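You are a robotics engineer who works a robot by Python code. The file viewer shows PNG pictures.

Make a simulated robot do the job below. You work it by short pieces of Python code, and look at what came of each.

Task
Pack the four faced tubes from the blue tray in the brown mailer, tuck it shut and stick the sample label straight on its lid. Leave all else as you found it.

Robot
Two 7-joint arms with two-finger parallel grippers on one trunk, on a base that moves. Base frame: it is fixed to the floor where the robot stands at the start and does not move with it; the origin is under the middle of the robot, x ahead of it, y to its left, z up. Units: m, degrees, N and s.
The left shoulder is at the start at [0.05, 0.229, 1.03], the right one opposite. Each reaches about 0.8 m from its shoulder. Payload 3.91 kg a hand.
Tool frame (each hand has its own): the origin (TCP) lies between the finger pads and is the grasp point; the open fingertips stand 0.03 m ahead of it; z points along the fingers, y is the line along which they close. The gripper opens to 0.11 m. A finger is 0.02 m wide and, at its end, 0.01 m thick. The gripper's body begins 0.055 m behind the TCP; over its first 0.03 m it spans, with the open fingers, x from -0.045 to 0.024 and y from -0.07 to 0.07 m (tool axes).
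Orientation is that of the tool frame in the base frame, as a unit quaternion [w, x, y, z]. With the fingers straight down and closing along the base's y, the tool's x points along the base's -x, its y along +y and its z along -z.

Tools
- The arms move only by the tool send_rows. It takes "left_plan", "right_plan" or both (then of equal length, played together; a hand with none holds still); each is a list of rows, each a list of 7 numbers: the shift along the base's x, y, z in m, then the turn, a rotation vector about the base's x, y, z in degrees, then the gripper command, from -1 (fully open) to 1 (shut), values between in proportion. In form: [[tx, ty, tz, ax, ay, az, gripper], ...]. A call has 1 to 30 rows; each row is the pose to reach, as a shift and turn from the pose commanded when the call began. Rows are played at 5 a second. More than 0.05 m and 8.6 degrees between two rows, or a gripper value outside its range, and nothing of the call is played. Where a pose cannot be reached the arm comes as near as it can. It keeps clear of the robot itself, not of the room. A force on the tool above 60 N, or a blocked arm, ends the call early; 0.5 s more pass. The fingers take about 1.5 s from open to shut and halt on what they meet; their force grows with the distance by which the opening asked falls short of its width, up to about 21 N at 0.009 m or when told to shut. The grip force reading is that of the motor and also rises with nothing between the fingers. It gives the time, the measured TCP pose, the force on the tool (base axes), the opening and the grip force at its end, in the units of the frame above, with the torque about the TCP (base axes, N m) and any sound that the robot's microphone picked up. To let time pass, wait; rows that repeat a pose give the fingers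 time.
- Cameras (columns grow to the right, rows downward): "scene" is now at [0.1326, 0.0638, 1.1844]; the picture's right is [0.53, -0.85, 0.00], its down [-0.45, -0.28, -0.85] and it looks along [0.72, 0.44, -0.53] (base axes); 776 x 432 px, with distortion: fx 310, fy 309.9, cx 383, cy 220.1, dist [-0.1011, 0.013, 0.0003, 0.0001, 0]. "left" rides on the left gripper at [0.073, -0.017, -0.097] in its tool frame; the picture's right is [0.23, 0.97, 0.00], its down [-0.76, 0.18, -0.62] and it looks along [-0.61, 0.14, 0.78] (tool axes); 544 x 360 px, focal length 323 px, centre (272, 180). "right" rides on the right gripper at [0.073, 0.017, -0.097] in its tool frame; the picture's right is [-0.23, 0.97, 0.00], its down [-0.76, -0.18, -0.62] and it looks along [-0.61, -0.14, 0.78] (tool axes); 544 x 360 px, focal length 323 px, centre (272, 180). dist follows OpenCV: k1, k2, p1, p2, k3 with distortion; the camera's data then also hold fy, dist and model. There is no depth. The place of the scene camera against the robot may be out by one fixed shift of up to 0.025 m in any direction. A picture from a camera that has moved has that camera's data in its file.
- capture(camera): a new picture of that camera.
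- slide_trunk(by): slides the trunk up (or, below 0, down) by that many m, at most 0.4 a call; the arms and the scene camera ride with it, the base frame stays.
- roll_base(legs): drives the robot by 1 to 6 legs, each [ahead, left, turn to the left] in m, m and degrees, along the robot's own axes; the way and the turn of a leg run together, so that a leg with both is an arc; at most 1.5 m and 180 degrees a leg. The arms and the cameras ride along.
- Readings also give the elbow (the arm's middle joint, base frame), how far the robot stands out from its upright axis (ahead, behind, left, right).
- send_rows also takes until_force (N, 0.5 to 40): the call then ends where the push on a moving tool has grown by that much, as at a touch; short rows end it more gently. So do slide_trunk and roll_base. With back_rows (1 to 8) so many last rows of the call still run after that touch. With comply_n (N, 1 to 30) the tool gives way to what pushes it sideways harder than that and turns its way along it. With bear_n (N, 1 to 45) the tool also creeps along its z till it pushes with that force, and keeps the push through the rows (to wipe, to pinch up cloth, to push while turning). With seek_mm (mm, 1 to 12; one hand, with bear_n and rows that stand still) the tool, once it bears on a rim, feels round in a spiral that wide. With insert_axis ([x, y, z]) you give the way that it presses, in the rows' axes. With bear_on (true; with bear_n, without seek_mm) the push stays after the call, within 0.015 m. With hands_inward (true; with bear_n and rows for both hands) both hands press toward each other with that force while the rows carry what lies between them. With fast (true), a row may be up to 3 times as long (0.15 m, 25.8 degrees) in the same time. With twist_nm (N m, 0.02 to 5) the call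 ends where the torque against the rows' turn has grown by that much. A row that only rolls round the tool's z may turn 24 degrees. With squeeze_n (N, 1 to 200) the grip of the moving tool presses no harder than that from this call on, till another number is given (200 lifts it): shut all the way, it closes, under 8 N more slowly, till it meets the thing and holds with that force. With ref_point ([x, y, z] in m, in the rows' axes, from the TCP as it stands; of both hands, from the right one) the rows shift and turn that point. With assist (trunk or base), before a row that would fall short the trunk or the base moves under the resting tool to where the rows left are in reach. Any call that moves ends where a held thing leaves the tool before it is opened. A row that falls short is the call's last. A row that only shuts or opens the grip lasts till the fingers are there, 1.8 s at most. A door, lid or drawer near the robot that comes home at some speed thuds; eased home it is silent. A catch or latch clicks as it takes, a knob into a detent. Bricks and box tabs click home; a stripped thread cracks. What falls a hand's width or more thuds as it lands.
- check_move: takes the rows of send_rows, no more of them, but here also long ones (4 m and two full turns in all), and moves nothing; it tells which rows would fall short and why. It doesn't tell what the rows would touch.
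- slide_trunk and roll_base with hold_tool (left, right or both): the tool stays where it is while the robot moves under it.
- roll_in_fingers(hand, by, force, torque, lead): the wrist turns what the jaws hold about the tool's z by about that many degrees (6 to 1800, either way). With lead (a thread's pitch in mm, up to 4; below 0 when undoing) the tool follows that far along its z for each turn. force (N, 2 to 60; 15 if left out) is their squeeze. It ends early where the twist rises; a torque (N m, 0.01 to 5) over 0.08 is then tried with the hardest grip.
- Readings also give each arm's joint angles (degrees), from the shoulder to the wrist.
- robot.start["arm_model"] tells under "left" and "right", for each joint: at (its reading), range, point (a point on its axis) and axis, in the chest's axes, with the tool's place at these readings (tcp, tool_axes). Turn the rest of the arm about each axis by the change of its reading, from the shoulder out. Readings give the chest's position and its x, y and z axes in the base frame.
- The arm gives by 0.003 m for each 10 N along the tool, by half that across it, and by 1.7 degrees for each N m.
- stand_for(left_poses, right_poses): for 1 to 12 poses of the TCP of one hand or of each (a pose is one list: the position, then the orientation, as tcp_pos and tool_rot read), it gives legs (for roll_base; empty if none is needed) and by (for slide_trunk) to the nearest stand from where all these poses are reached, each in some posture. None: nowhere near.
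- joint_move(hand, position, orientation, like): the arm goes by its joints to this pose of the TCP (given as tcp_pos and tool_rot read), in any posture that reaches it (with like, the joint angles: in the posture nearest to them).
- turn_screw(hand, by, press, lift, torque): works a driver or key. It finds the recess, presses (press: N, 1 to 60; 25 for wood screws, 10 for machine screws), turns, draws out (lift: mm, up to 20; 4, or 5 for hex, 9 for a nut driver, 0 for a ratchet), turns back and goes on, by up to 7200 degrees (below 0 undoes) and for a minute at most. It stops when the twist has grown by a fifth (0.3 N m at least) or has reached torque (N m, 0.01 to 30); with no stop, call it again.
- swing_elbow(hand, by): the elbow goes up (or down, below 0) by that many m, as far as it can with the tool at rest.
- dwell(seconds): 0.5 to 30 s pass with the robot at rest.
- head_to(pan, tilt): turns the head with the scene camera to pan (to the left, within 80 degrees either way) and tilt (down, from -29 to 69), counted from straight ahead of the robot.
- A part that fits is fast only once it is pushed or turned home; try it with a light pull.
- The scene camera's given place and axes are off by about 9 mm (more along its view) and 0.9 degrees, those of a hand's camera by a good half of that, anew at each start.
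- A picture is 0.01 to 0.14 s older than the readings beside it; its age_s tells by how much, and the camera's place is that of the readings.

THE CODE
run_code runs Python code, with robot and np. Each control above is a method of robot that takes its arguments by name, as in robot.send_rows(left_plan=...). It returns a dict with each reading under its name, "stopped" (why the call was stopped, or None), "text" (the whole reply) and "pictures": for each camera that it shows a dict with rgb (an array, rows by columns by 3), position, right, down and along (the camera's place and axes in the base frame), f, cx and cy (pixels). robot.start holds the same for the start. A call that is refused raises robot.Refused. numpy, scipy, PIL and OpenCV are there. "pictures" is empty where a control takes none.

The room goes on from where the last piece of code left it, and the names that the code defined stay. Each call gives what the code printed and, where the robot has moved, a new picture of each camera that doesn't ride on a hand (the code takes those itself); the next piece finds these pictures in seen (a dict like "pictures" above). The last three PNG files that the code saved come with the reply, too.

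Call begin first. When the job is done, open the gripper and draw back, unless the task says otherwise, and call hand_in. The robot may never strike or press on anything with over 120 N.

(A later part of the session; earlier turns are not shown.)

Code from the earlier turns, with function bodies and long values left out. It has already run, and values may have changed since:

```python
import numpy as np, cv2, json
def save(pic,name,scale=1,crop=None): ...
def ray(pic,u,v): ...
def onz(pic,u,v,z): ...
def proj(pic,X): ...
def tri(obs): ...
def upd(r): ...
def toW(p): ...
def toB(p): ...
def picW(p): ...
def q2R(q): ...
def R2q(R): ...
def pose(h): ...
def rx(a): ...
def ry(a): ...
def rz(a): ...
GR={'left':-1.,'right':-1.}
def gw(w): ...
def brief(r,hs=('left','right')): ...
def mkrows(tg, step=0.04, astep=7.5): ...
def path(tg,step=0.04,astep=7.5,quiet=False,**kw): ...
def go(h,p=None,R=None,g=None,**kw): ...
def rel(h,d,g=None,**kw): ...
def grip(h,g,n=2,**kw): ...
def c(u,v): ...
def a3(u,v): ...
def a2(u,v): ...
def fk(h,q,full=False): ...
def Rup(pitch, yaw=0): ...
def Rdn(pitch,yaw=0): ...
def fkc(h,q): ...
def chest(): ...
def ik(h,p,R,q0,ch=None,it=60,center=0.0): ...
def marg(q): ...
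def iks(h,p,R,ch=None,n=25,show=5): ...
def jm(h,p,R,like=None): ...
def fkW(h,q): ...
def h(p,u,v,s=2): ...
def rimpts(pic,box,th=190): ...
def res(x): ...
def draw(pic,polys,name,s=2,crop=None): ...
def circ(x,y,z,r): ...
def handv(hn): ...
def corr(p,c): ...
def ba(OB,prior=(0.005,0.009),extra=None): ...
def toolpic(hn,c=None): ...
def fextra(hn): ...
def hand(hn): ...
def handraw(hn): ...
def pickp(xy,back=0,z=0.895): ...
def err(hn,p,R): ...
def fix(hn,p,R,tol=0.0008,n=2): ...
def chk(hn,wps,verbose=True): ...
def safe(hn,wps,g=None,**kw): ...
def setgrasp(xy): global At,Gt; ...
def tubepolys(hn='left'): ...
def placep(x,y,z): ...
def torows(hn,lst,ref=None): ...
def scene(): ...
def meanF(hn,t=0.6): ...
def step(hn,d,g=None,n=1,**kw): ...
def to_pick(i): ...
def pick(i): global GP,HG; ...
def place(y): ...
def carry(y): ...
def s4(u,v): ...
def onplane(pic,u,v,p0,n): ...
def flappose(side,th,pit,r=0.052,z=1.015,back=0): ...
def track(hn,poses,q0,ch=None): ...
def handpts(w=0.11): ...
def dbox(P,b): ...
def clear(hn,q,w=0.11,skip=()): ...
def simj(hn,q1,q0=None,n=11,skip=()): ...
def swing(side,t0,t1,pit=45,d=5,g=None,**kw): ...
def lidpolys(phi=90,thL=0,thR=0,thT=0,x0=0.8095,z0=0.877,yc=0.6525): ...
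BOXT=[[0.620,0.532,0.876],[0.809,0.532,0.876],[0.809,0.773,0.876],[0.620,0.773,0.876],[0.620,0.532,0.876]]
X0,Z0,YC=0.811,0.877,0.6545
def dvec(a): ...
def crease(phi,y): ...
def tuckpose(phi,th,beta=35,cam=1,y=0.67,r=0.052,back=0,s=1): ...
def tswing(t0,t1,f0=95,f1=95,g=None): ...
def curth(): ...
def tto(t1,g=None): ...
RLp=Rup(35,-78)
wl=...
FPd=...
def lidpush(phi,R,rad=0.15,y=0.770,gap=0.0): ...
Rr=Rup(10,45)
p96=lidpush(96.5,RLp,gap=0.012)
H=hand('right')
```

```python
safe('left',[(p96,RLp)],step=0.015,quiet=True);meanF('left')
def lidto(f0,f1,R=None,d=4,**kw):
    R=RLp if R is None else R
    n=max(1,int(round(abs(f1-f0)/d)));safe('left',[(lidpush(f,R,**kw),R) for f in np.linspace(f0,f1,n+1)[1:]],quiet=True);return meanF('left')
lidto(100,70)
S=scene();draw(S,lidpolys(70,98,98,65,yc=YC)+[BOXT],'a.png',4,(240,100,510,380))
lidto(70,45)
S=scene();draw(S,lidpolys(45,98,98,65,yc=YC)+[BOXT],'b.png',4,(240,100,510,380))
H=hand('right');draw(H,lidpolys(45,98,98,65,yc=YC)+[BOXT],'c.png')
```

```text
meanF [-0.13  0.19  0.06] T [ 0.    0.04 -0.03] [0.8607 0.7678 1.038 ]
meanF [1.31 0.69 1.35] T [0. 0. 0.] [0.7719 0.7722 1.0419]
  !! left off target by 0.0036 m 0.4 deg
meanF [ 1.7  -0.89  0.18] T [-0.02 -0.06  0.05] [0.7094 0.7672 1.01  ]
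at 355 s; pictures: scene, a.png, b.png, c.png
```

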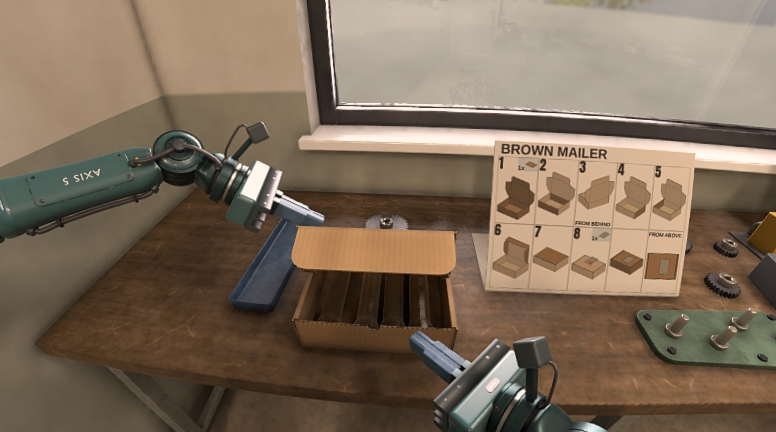

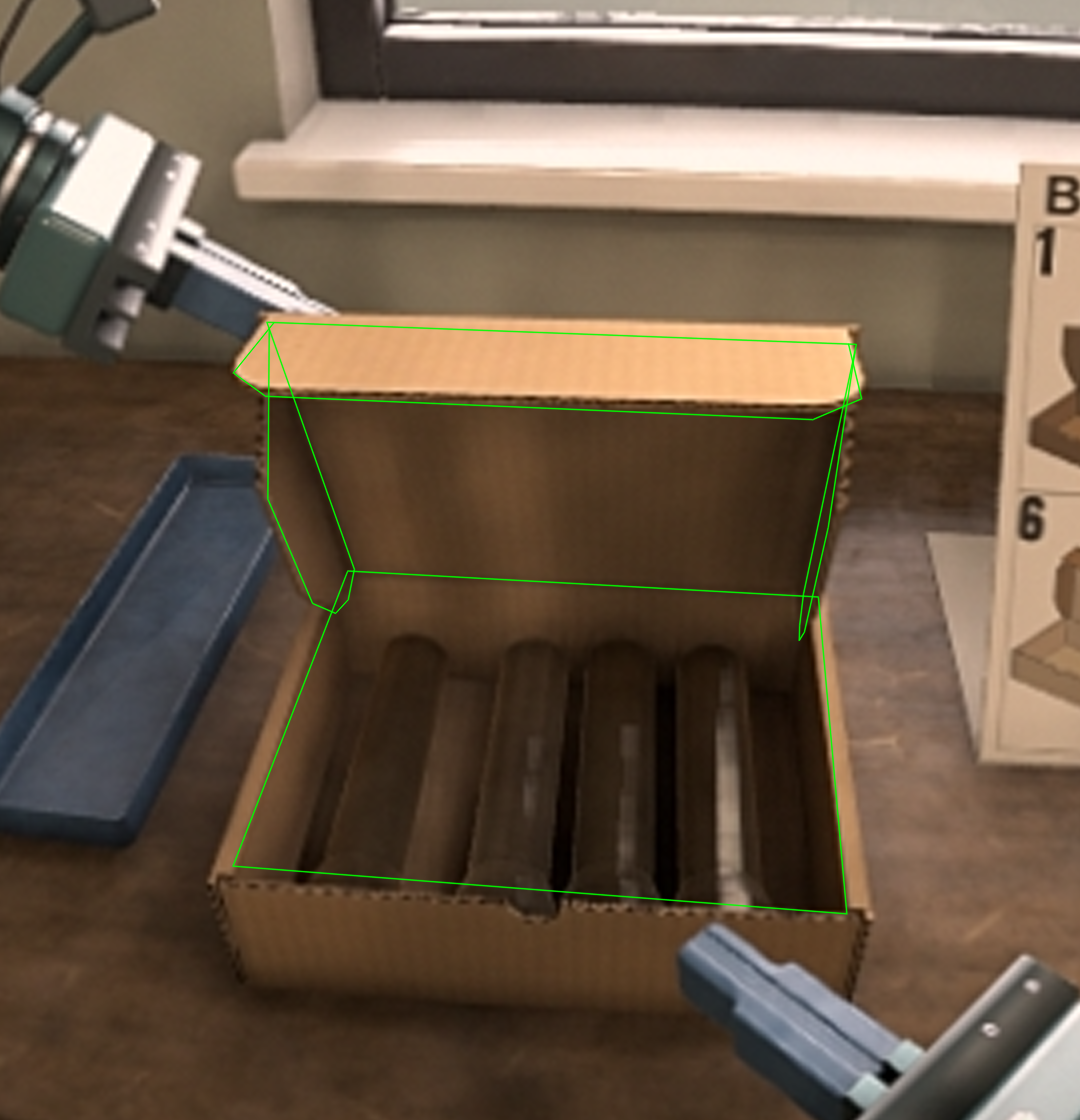

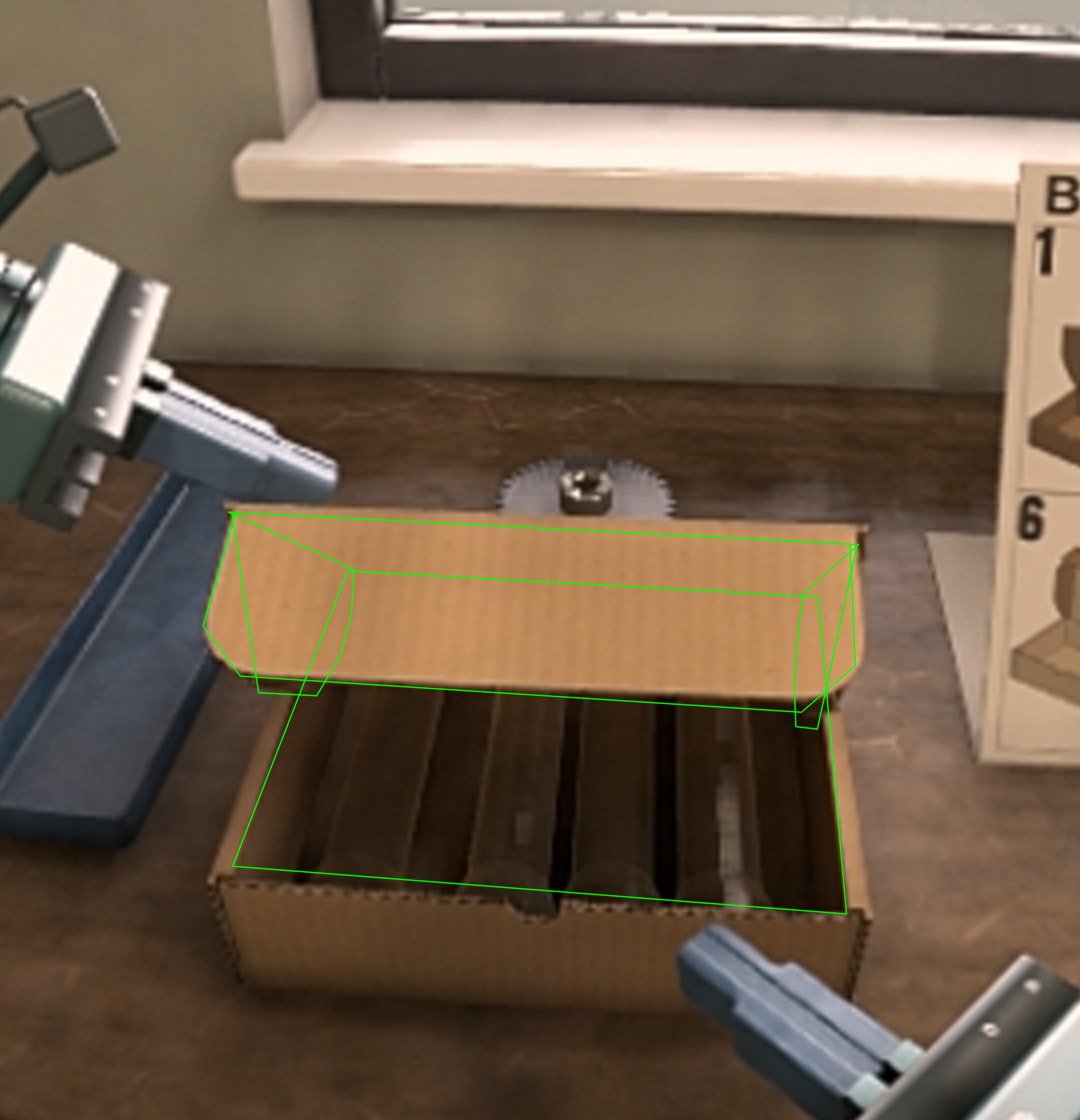

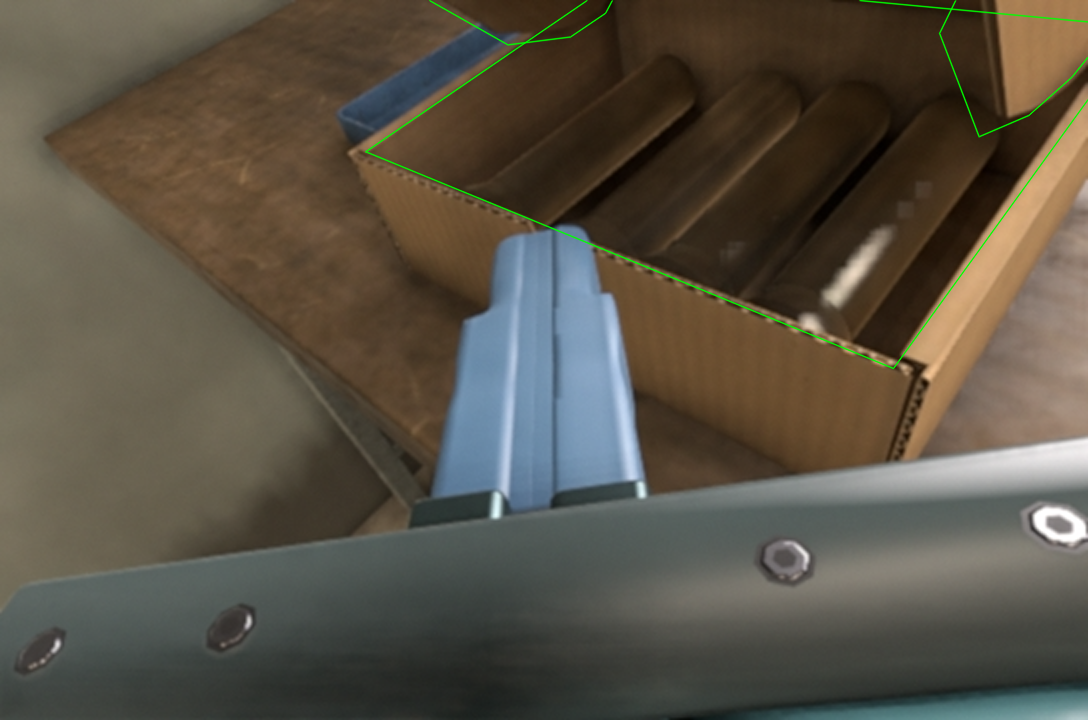

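```python
lidto(45,32,d=3);lidto(32,24,d=2)
print(lidpush(24,RLp),pose('left')[0])
S=scene();draw(S,lidpolys(24,98,98,65,yc=YC)+[BOXT],'a.png',4,(240,160,510,380))
H=hand('right');draw(H,lidpolys(24,98,98,65,yc=YC)+[BOXT],'b.png')
HL=hand('left');draw(HL,lidpolys(24,98,98,65,yc=YC)+[BOXT],'c.png')
```

```text
!! left off target by 0.0031 m 0.4 deg
meanF [ 1.32 -0.01  0.72] T [-0.04 -0.02  0.  ] [0.6877 0.7727 0.9872]
meanF [ 0.42 -0.17  0.88] T [-0.03  0.    0.03] [0.6739 0.7692 0.9675]
[0.6745 0.77   0.9679] [0.6739 0.7692 0.9675]
at 358 s; pictures: scene, a.png, b.png, c.png
```

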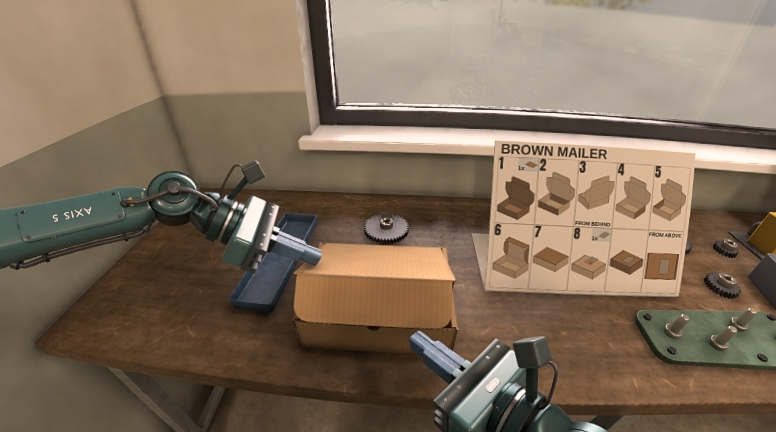

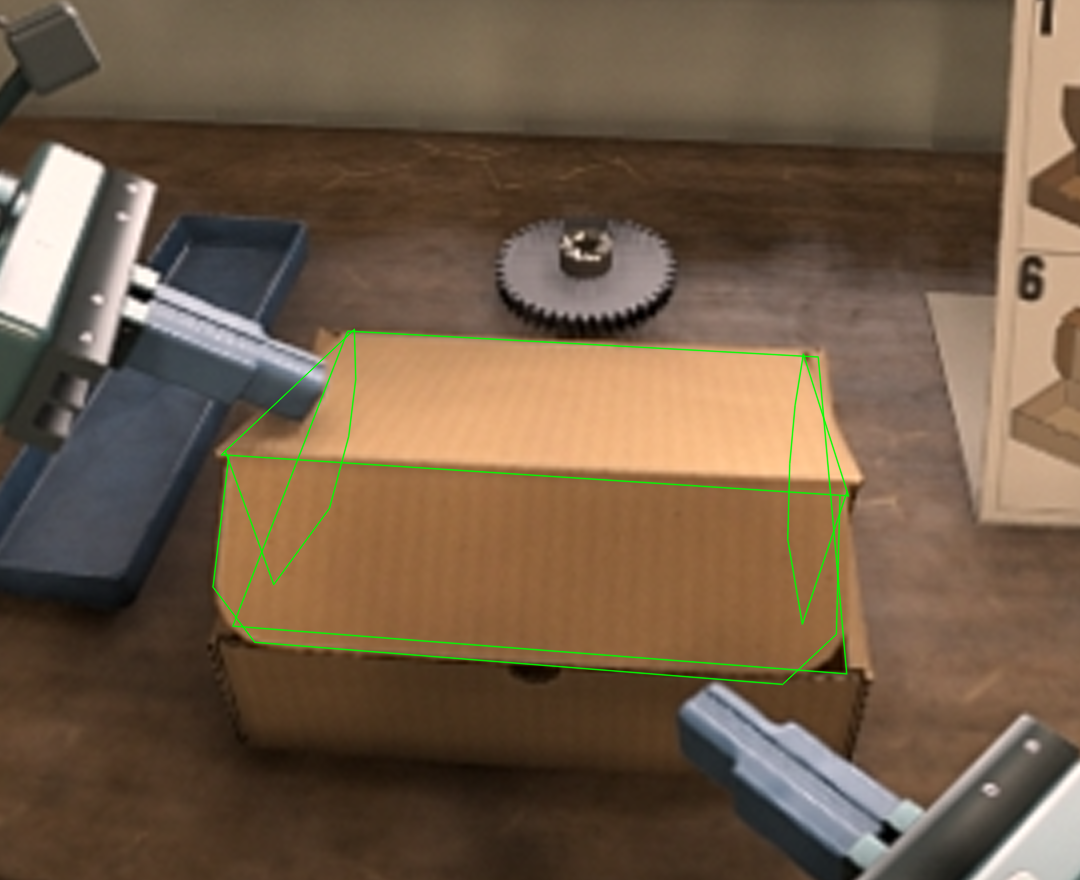

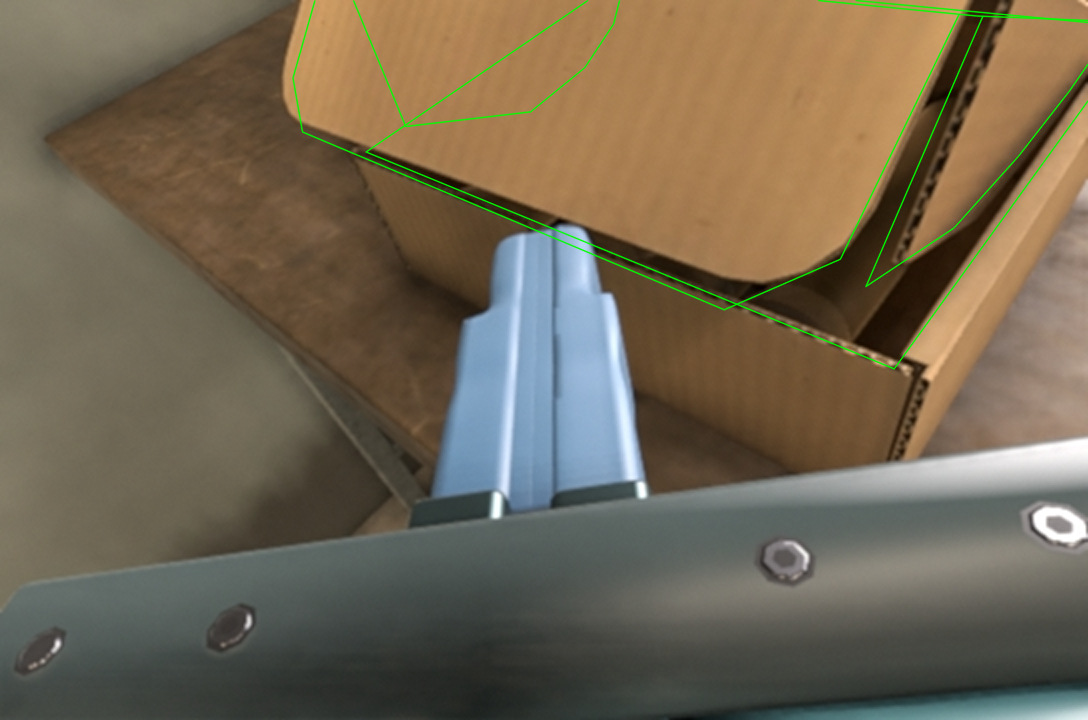

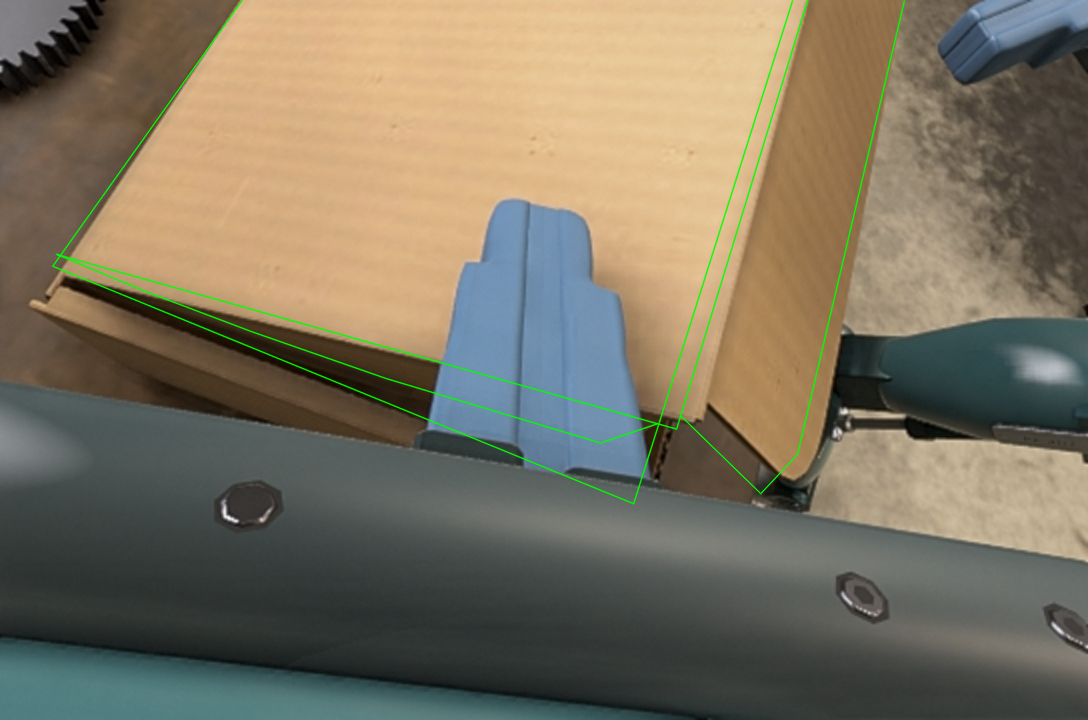

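```python
def lineY(obs):
    A=[];b=[]
    for pic,u,v in obs:
        o,d=ray(pic,u,v);n=np.array([d[2],-d[0]]);n/=np.linalg.norm(n);A.append(n);b.append(n@o[[0,2]])
    A=np.array(A);b=np.array(b);x=np.linalg.lstsq(A,b,rcond=None)[0];return x,(A@x-b).round(4)
print('tip',lineY([h(H,400,158),h(H,600,236),h(H,720,277),h(HL,903,20),h(HL,861,235)]))
print('lid edge',[onplane(*h(HL,u,v),[X0,0,Z0]+0.0015*dvec(114),dvec(114)) for u,v in[(800,30),(745,250),(705,415)]])
print('wall top',[onz(*h(H,u,v),0.876) for u,v in[(400,174),(650,268),(880,362)]],onz(*h(HL,660,470),0.876))
print('model tip',crease(24,0)+0.066*dvec(24-65),'crease',crease(24,0))
```

```text
tip (array([0.5898, 0.9165]), array([-0.0007, -0.0003,  0.001 ,  0.0011, -0.0011]))
lid edge [array([0.6389, 0.6579, 0.9553]), array([0.6366, 0.726 , 0.9563]), array([0.6351, 0.7657, 0.957 ])]
wall top [array([0.6157, 0.7401, 0.876 ]), array([0.6201, 0.6085, 0.876 ]), array([0.6202, 0.5355, 0.876 ])] [0.6148 0.7596 0.876 ]
model tip [0.5904 0.     0.9098] crease [0.6402 0.     0.9531]
at 358 s; pictures: none, as the robot has not moved
```

```python
lidto(24,21,d=1.5);fix('left',lidpush(21,RLp),RLp,n=1)
ct=np.array([-0.01,0.0105,0.03]);print(Rr@ct,Rr@[-0.01,-0.0105,0.03])
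def cr(phi): return crease(phi,0)+np.array([-0.002,0,0.002])
def flappush(phi,psi,r=0.055,y=0.575,gap=0):
    c=cr(phi)+r*dvec(psi)+(0.0015+gap)*dvec(psi+90);p=c-Rr@ct;p[1]=y;return p
print([flappush(21,s) for s in(-42,-60,-82)])
safe('right',[(flappush(21,-42,gap=0.008),Rr)],step=0.015);meanF('right')
safe('right',[(flappush(21,s),Rr) for s in np.arange(-44,-71,-3.7)],quiet=True);meanF('right');meanF('left')
H=hand('right');draw(H,[BOXT],'b.png');HL=hand('left');draw(HL,[BOXT],'c.png')
```

```text
meanF [ 0.55 -1.07  1.28] T [-0.05 -0.    0.03] [0.6719 0.7694 0.9598]
fix left [0.6697 0.7691 0.9619] [0.0019 0.286 ]
[ 0.0271  0.0122 -0.0151] [ 0.0122  0.0271 -0.0151]
[array([0.5655, 0.575 , 0.9254]), array([0.5785, 0.575 , 0.9142]), array([0.5982, 0.575 , 0.9068])]
t=361.1 stopped=None
 right: pW=[0.56   0.576  0.9337] z=[ 0.699  0.695 -0.17 ] y=[ 0.705 -0.709  0.001] F=[ 0.1  0.5 -0.5] T=[ 0.01 -0.   -0.03] w=0.0002 g=16.2
     j=[-10.8, 23.3, -24.6, 140.7, -152.2, 39.5, -8.3] el=[0.213 0.278 0.834]
 right joints allow a turn about the tool's z of: [60.0, -180.0]
 chestW=[0.199 0.622 1.122] head=0.0
meanF [-0.18 -0.2  -0.01] T [0.01 0.02 0.02] [0.5598 0.5758 0.9338]
  !! right off target by 0.0031 m 0.5 deg
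meanF [-2.49  0.31  0.15] T [0.02 0.02 0.06] [0.5854 0.5765 0.9081]
meanF [0.19 0.36 0.9 ] T [ 0.01 -0.01 -0.01] [0.6697 0.7692 0.9623]
at 365 s; pictures: scene, b.png, c.png
```

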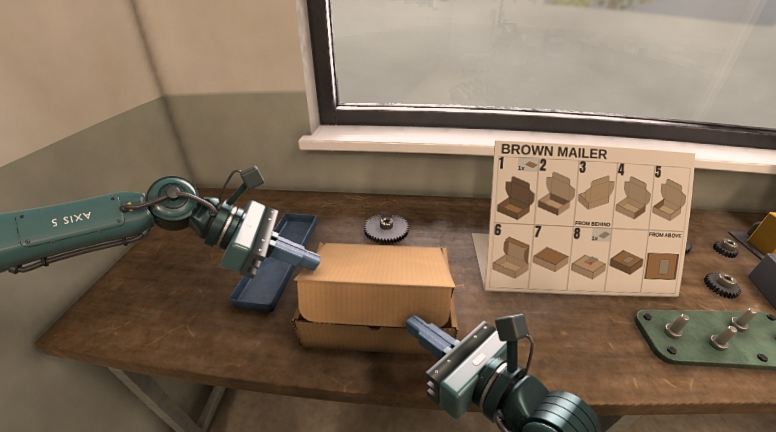

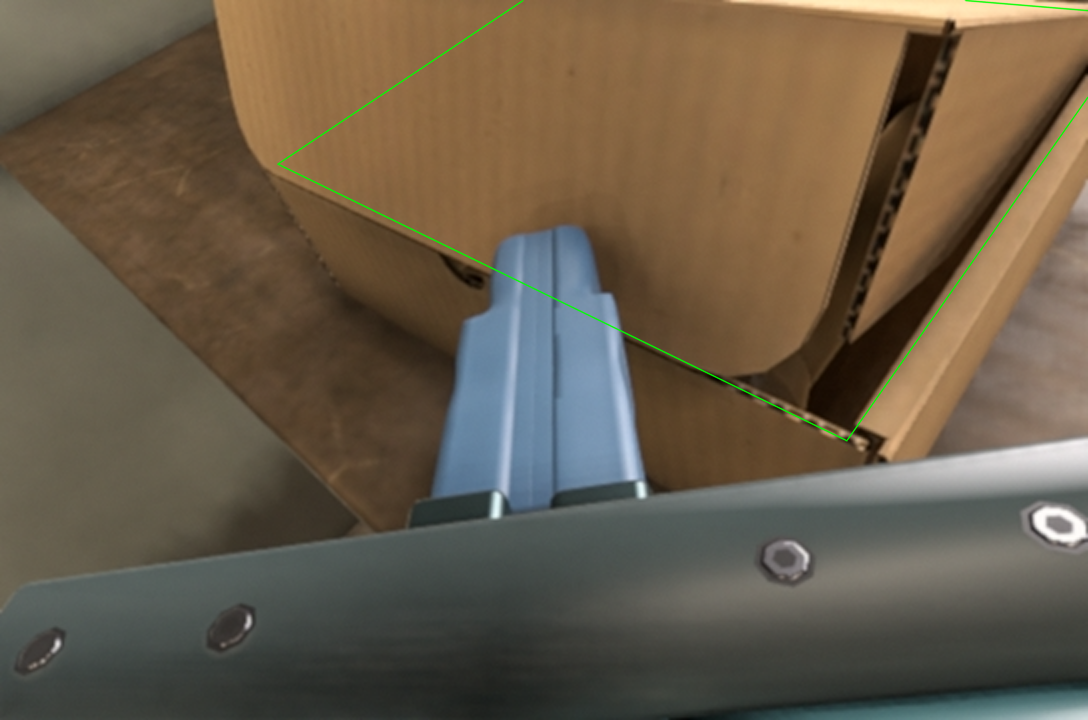

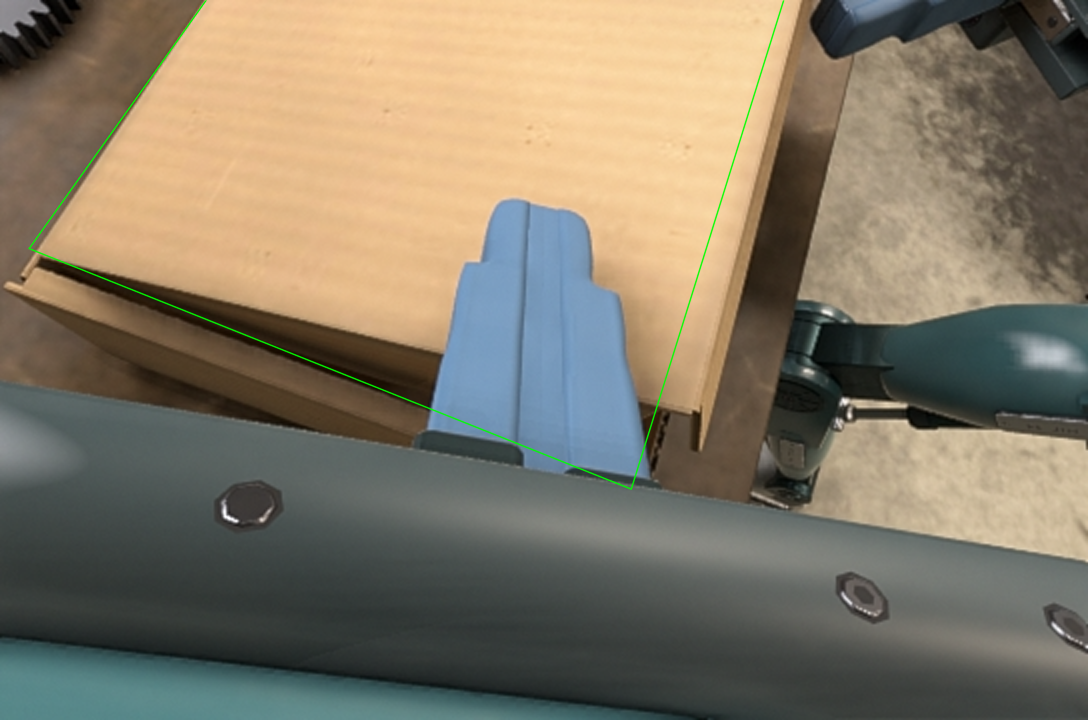

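```python
print('tip',lineY([h(H,350,214),h(H,440,255),h(H,660,353),h(HL,810,20),h(HL,745,280)]))
safe('right',[(flappush(21,s),Rr) for s in np.linspace(-72,-84,5)],quiet=True);meanF('right');meanF('left')
H=hand('right');draw(H,[],'b.png');HL=hand('left');draw(HL,[],'c.png')
S=scene();draw(S,[],'a.png',5,(270,220,490,380))
```

```text
tip (array([0.6091, 0.8879]), array([-0.0017, -0.0004,  0.002 ,  0.0016, -0.0015]))
meanF [-3.64  1.9  -1.2 ] T [0.   0.06 0.08] [0.5998 0.5744 0.9069]
meanF [ 1.29 -0.32  2.35] T [-0.04 -0.02  0.02] [0.6717 0.7707 0.9624]
at 367 s; pictures: scene, b.png, c.png, a.png
```

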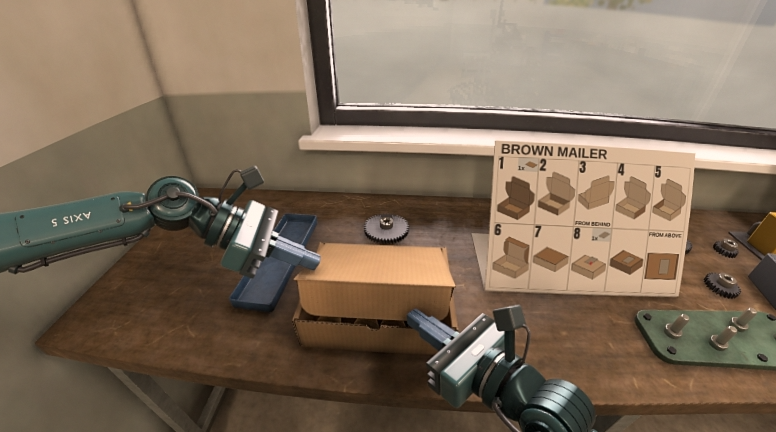

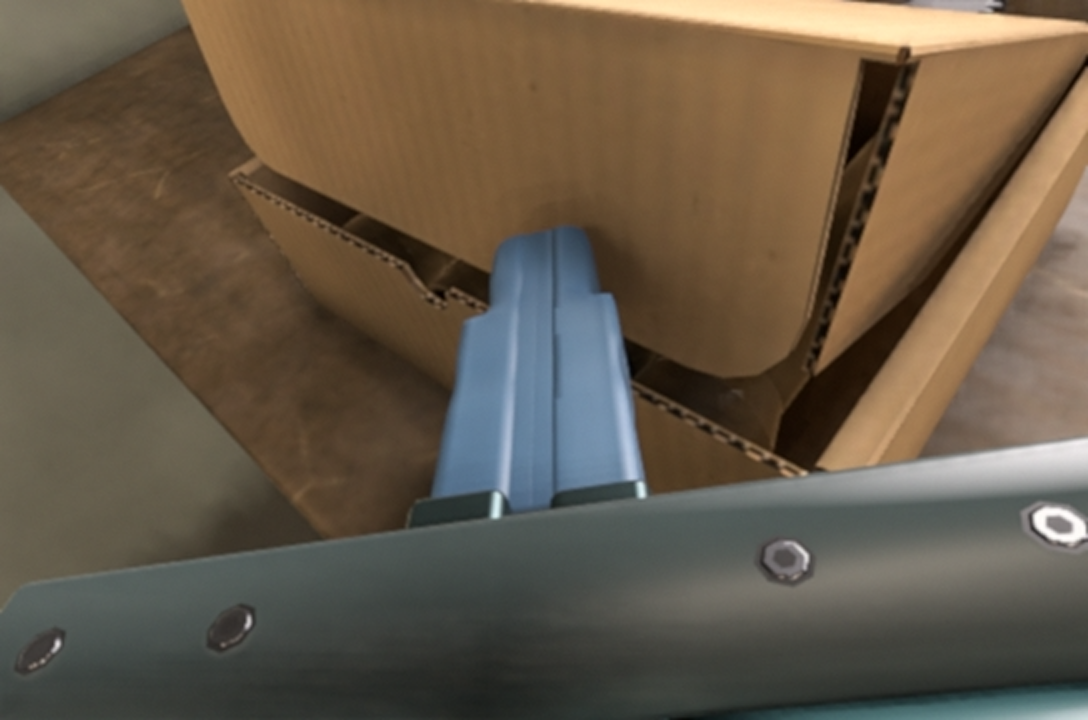

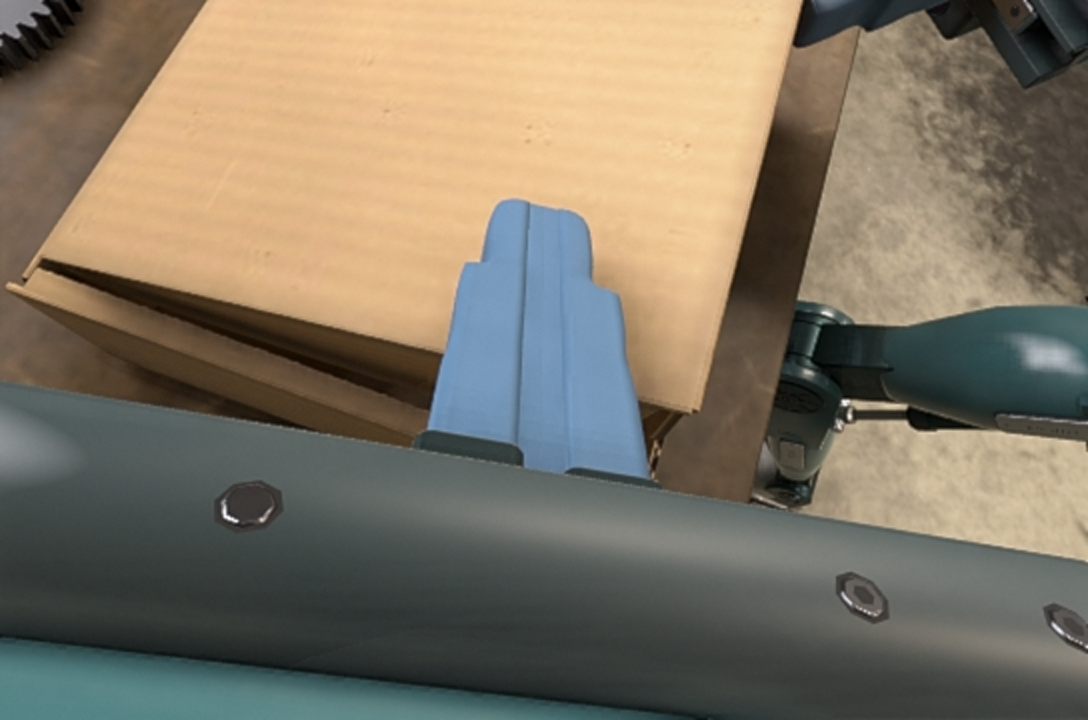

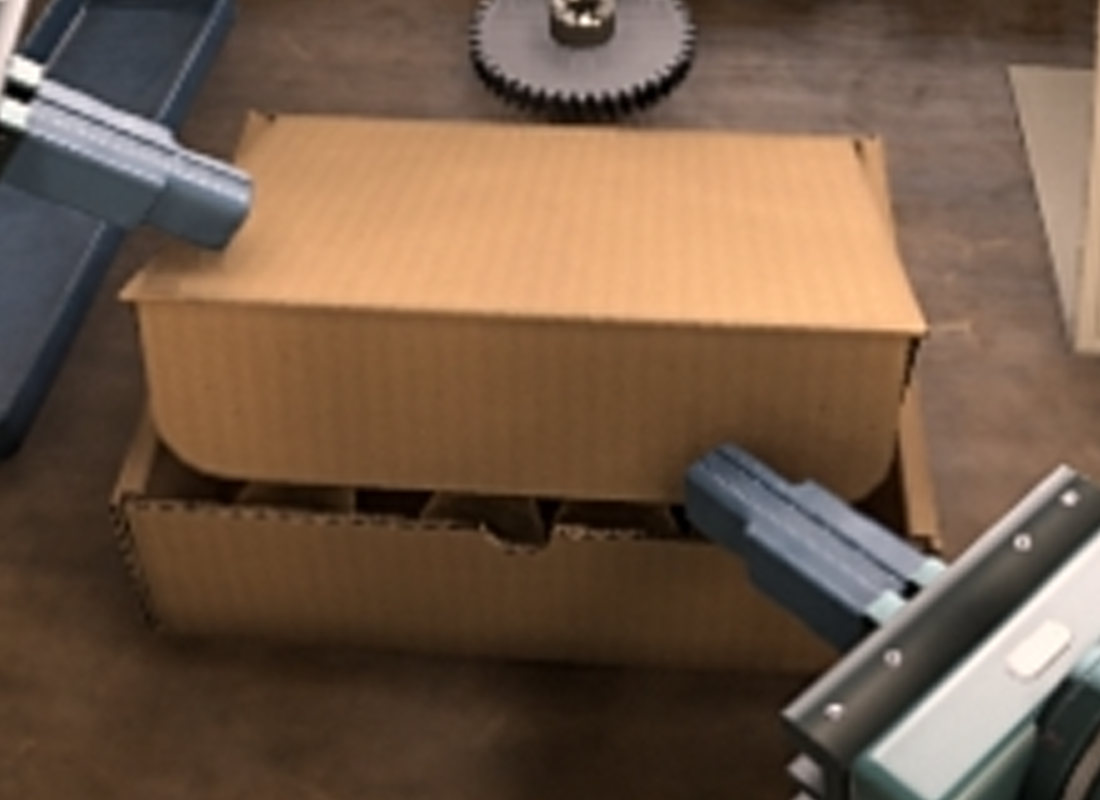

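```python
print('tip ray at z',[onz(*h(H,u,v),0.885) for u,v in[(300,185),(480,268),(690,366)]],'wall',[onz(*h(H,u,v),0.876) for u,v in[(300,210),(700,422)]])
dl=lidpush(16,RLp)-lidpush(21,RLp);dr=np.array([0,0,-0.011]);print(dl)
n=6
r=upd(robot.send_rows(left_plan=[[*map(float,toB(dl*(i+1)/n)),0,0,0,1.] for i in range(n)],right_plan=[[*map(float,toB(dr*(i+1)/n)),0,0,0,1.] for i in range(n)]));brief(r)
meanF('right');meanF('left')
H=hand('right');draw(H,[],'b.png')
S=scene();draw(S,[],'a.png',5,(270,220,490,380))
```

```text
tip ray at z [array([0.6203, 0.7224, 0.885 ]), array([0.6234, 0.6297, 0.885 ]), array([0.6253, 0.5633, 0.885 ])] wall [array([0.6164, 0.725 , 0.876 ]), array([0.6194, 0.5571, 0.876 ])]
[-0.0055  0.     -0.0128]
t=369.0 stopped=None
 left: pW=[0.6647 0.7712 0.9508] z=[ 0.168 -0.802 -0.573] y=[-0.979 -0.205 -0.   ] F=[ 2.7 -1.1  5.6] T=[-0.1  -0.03  0.05] w=0.0001 g=15.5
     j=[88.6, 62.4, -99.8, 106.9, -48.3, 38.9, -58.9] el=[0.412 1.121 1.116]
 right: pW=[0.5995 0.5736 0.8939] z=[ 0.697  0.693 -0.184] y=[ 0.706 -0.708  0.005] F=[-4.1  0.1 -2.2] T=[-0.01  0.06  0.08] w=0.0002 g=15.9
     j=[-5.6, 25.1, -26.1, 129.7, -146.4, 32.8, -12.0] el=[0.236 0.271 0.834]
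 left joints allow a turn about the tool's z of: [120.0, -270.0]
 right joints allow a turn about the tool's z of: [80.0, -180.0]
 chestW=[0.199 0.622 1.122] head=0.0
meanF [-4.36 -0.17 -3.19] T [0.   0.09 0.03] [0.5997 0.5735 0.894 ]
meanF [ 2.46 -0.03  4.4 ] T [-0.1  -0.06  0.06] [0.6647 0.7712 0.9509]
at 370 s; pictures: scene, b.png, a.png
```

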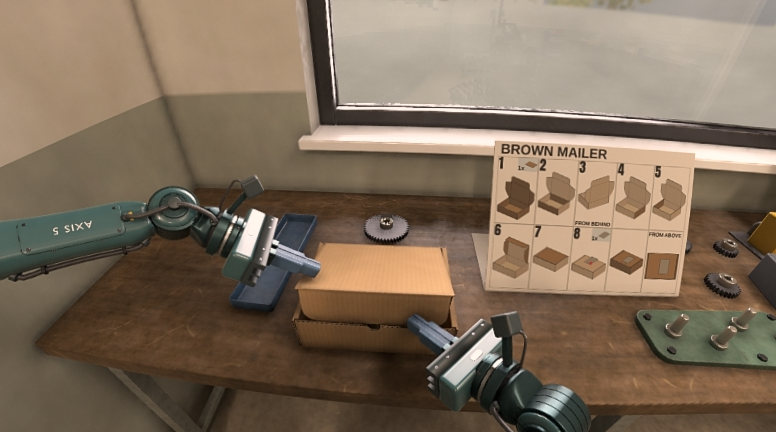

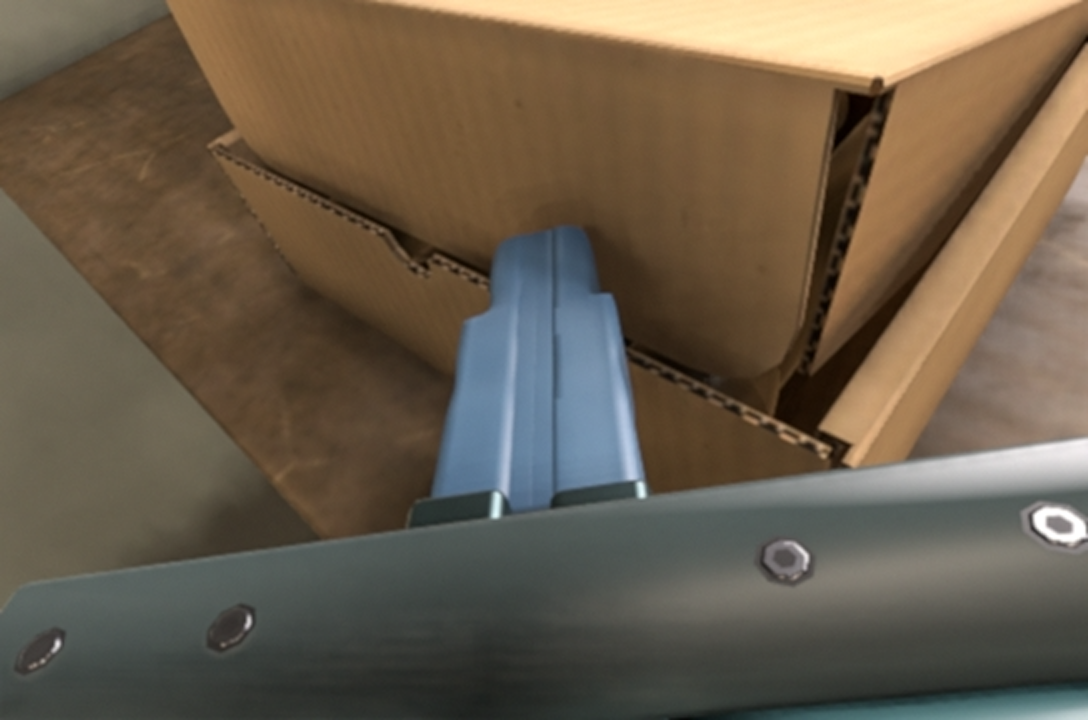

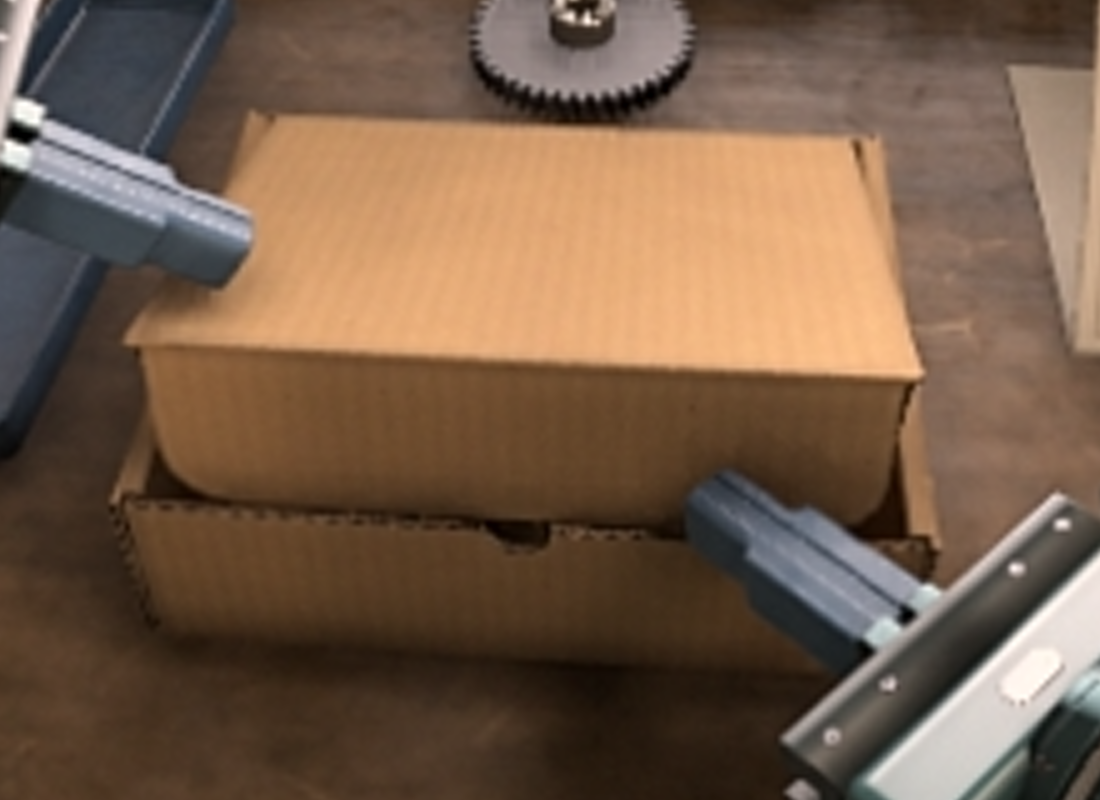

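```python
def both(dl,dr,n=5,**kw):
    dl=np.array(dl,float);dr=np.array(dr,float)
    r=upd(robot.send_rows(left_plan=[[*map(float,toB(dl*(i+1)/n)),0,0,0,GR['left']] for i in range(n)],right_plan=[[*map(float,toB(dr*(i+1)/n)),0,0,0,GR['right']] for i in range(n)],**kw));brief(r);return r
both(lidpush(13,RLp)-lidpush(16,RLp),[-0.002,0,0.001])
meanF('right');meanF('left')
step('right',[-0.015,0,0.003],n=6);meanF('right');meanF('left')
H=hand('right');draw(H,[],'b.png')
S=scene();draw(S,[],'a.png',5,(270,220,490,380))
```

```text
t=371.4 stopped=None
 left: pW=[0.6627 0.7702 0.9431] z=[ 0.171 -0.803 -0.571] y=[-0.978 -0.207 -0.001] F=[ 2.  -0.9  4.7] T=[-0.12 -0.04  0.08] w=0.0001 g=15.4
     j=[87.6, 62.6, -100.0, 107.2, -48.5, 38.0, -59.6] el=[0.411 1.119 1.108]
 right: pW=[0.5988 0.5729 0.8951] z=[ 0.695  0.694 -0.186] y=[ 0.707 -0.707  0.006] F=[-3.4 -0.2 -3. ] T=[-0.08  0.11  0.05] w=0.0002 g=16.5
     j=[-5.9, 25.1, -25.9, 130.1, -146.6, 33.1, -11.9] el=[0.239 0.27  0.836]
 left joints allow a turn about the tool's z of: [120.0, -270.0]
 right joints allow a turn about the tool's z of: [80.0, -180.0]
 chestW=[0.199 0.622 1.122] head=0.0
meanF [-3.7  -0.01 -3.63] T [-0.    0.09  0.03] [0.5989 0.5728 0.8952]
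meanF [ 2.75 -0.01  4.82] T [-0.11 -0.06  0.07] [0.6626 0.7702 0.9428]
meanF [ 0.14 -0.13 -0.31] T [ 0.    0.   -0.04] [0.5839 0.5739 0.9003]
meanF [0.9  0.02 0.38] T [ 0.03 -0.01  0.02] [0.662  0.7701 0.9412]
at 375 s; pictures: scene, b.png, a.png
```

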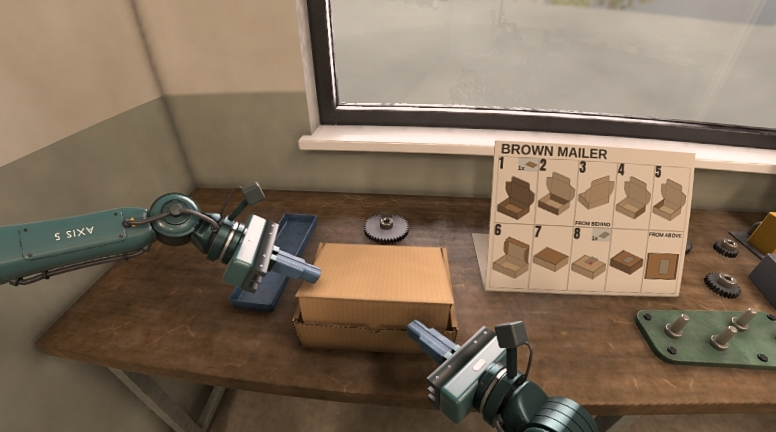

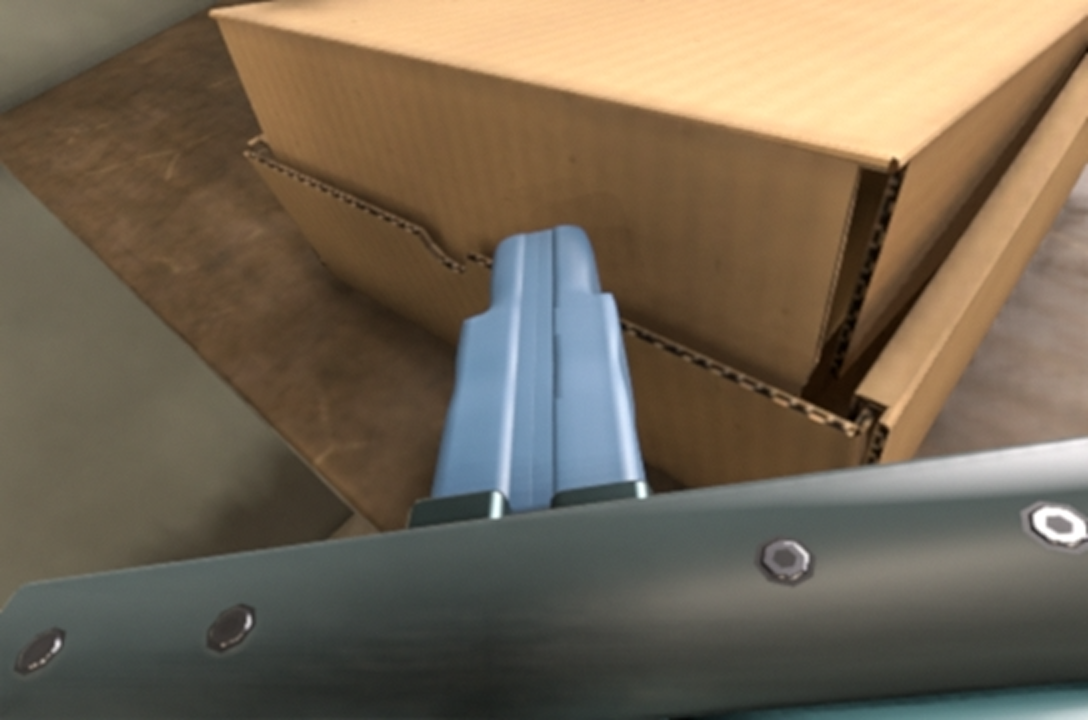

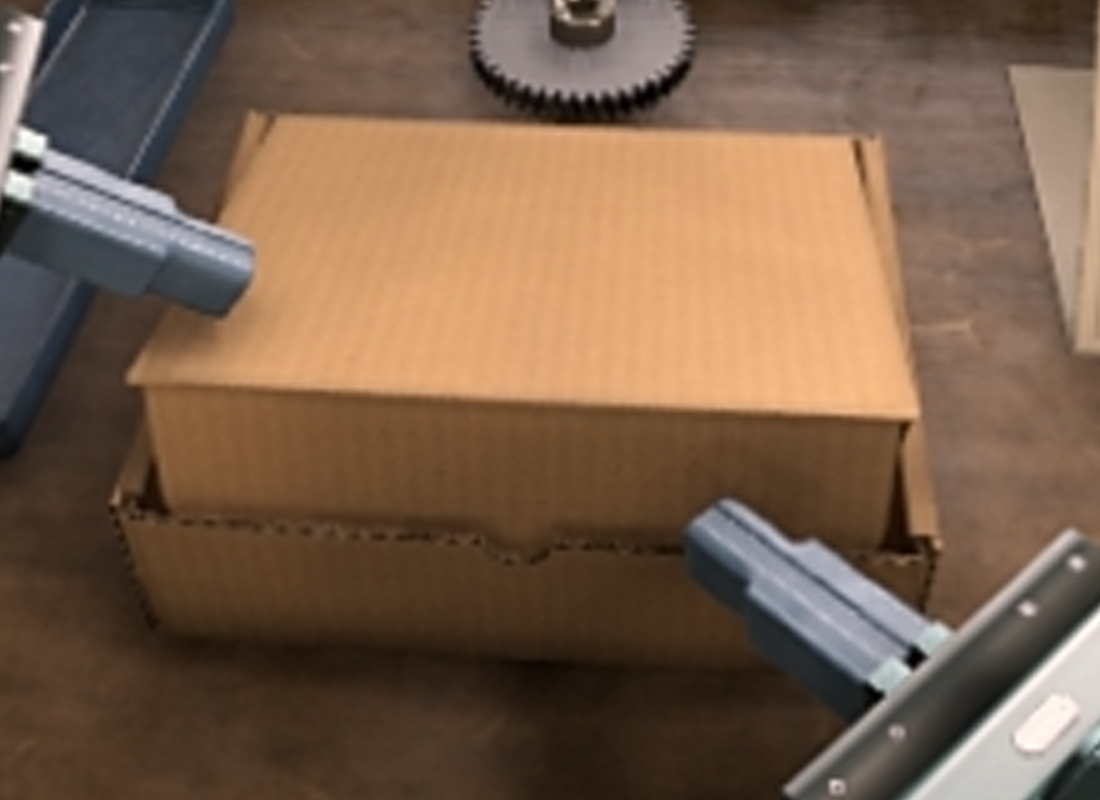

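```python
step('right',[-0.02,0,0.01],n=3)
r=path({'left':[(lidpush(f,RLp),RLp,None) for f in(11,9,7,5)]},until_force=7);meanF('left')
H=hand('right');draw(H,[],'a.png',1.5)
if not r['stopped']:
    r=path({'left':[(lidpush(f,RLp),RLp,None) for f in(4,3,2,1,0,-1,-2)]},until_force=8);meanF('left')
print(r['text'][:400])
print(lidpush(0,RLp))
H=hand('right');draw(H,[],'b.png')
S=scene();draw(S,[],'c.png',5,(270,220,490,380))
```

```text
t=377.8 stopped=None
 left: pW=[0.6583 0.7711 0.9186] z=[ 0.166 -0.801 -0.575] y=[-0.979 -0.204  0.003] F=[ 0.3 -0.2  0.6] T=[ 0.03 -0.02  0.02] w=0.0001 g=15.2
     j=[84.9, 62.3, -101.0, 107.1, -48.6, 35.9, -62.2] el=[0.41  1.119 1.103]
 left joints allow a turn about the tool's z of: [120.0, -270.0]
 chestW=[0.2   0.622 1.122] head=0.0
meanF [-0.22 -0.2  -0.01] T [ 0.02 -0.02 -0.02] [0.6584 0.7711 0.9188]
t=380.2 stopped=None
 left: pW=[0.6551 0.7695 0.8979] z=[ 0.171 -0.8   -0.574] y=[-0.979 -0.204 -0.008] F=[-0.3 -0.6  2. ] T=[-0.04 -0.03 -0.03] w=0.0001 g=14.7
     j=[81.9, 61.9, -101.0, 106.6, -48.9, 33.9, -64.8] el=[0.409 1.117 1.095]
 left joints allow a turn about the tool's z of: [120.0, -280.0]
 chestW=[0.199 0.622 1.122] head=0.0
meanF [-0.17 -0.38  1.37] T [-0.03 -0.01 -0.03] [0.6551 0.7694 0.8978]
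clock: 380.2
left_tcp_pos: [0.3738, 0.9389, 0.8979]
left_tool_rot: [0.226, 0.769, -0.442, 0.402]
left_force: [-0.1, -0.7, 2.0]
left_wrist_torque: [-0.03, -0.04, -0.03]
left_width: 0.0001
left_grip_force: 14.7
left_joint angles: [81.9, 61.9, -101.0, 106.6, -48.9, 33.9, -64.8]
left_elbow: [0.0294, 1.1895, 1.0951]
right_tcp_pos: [0.351, 0.7232, 0.9106]
right_tool_rot: [-0.337, 0.65, 0.407, 0.546]
rig
[0.6559 0.77   0.9039]
at 381 s; pictures: scene, a.png, b.png, c.png
```

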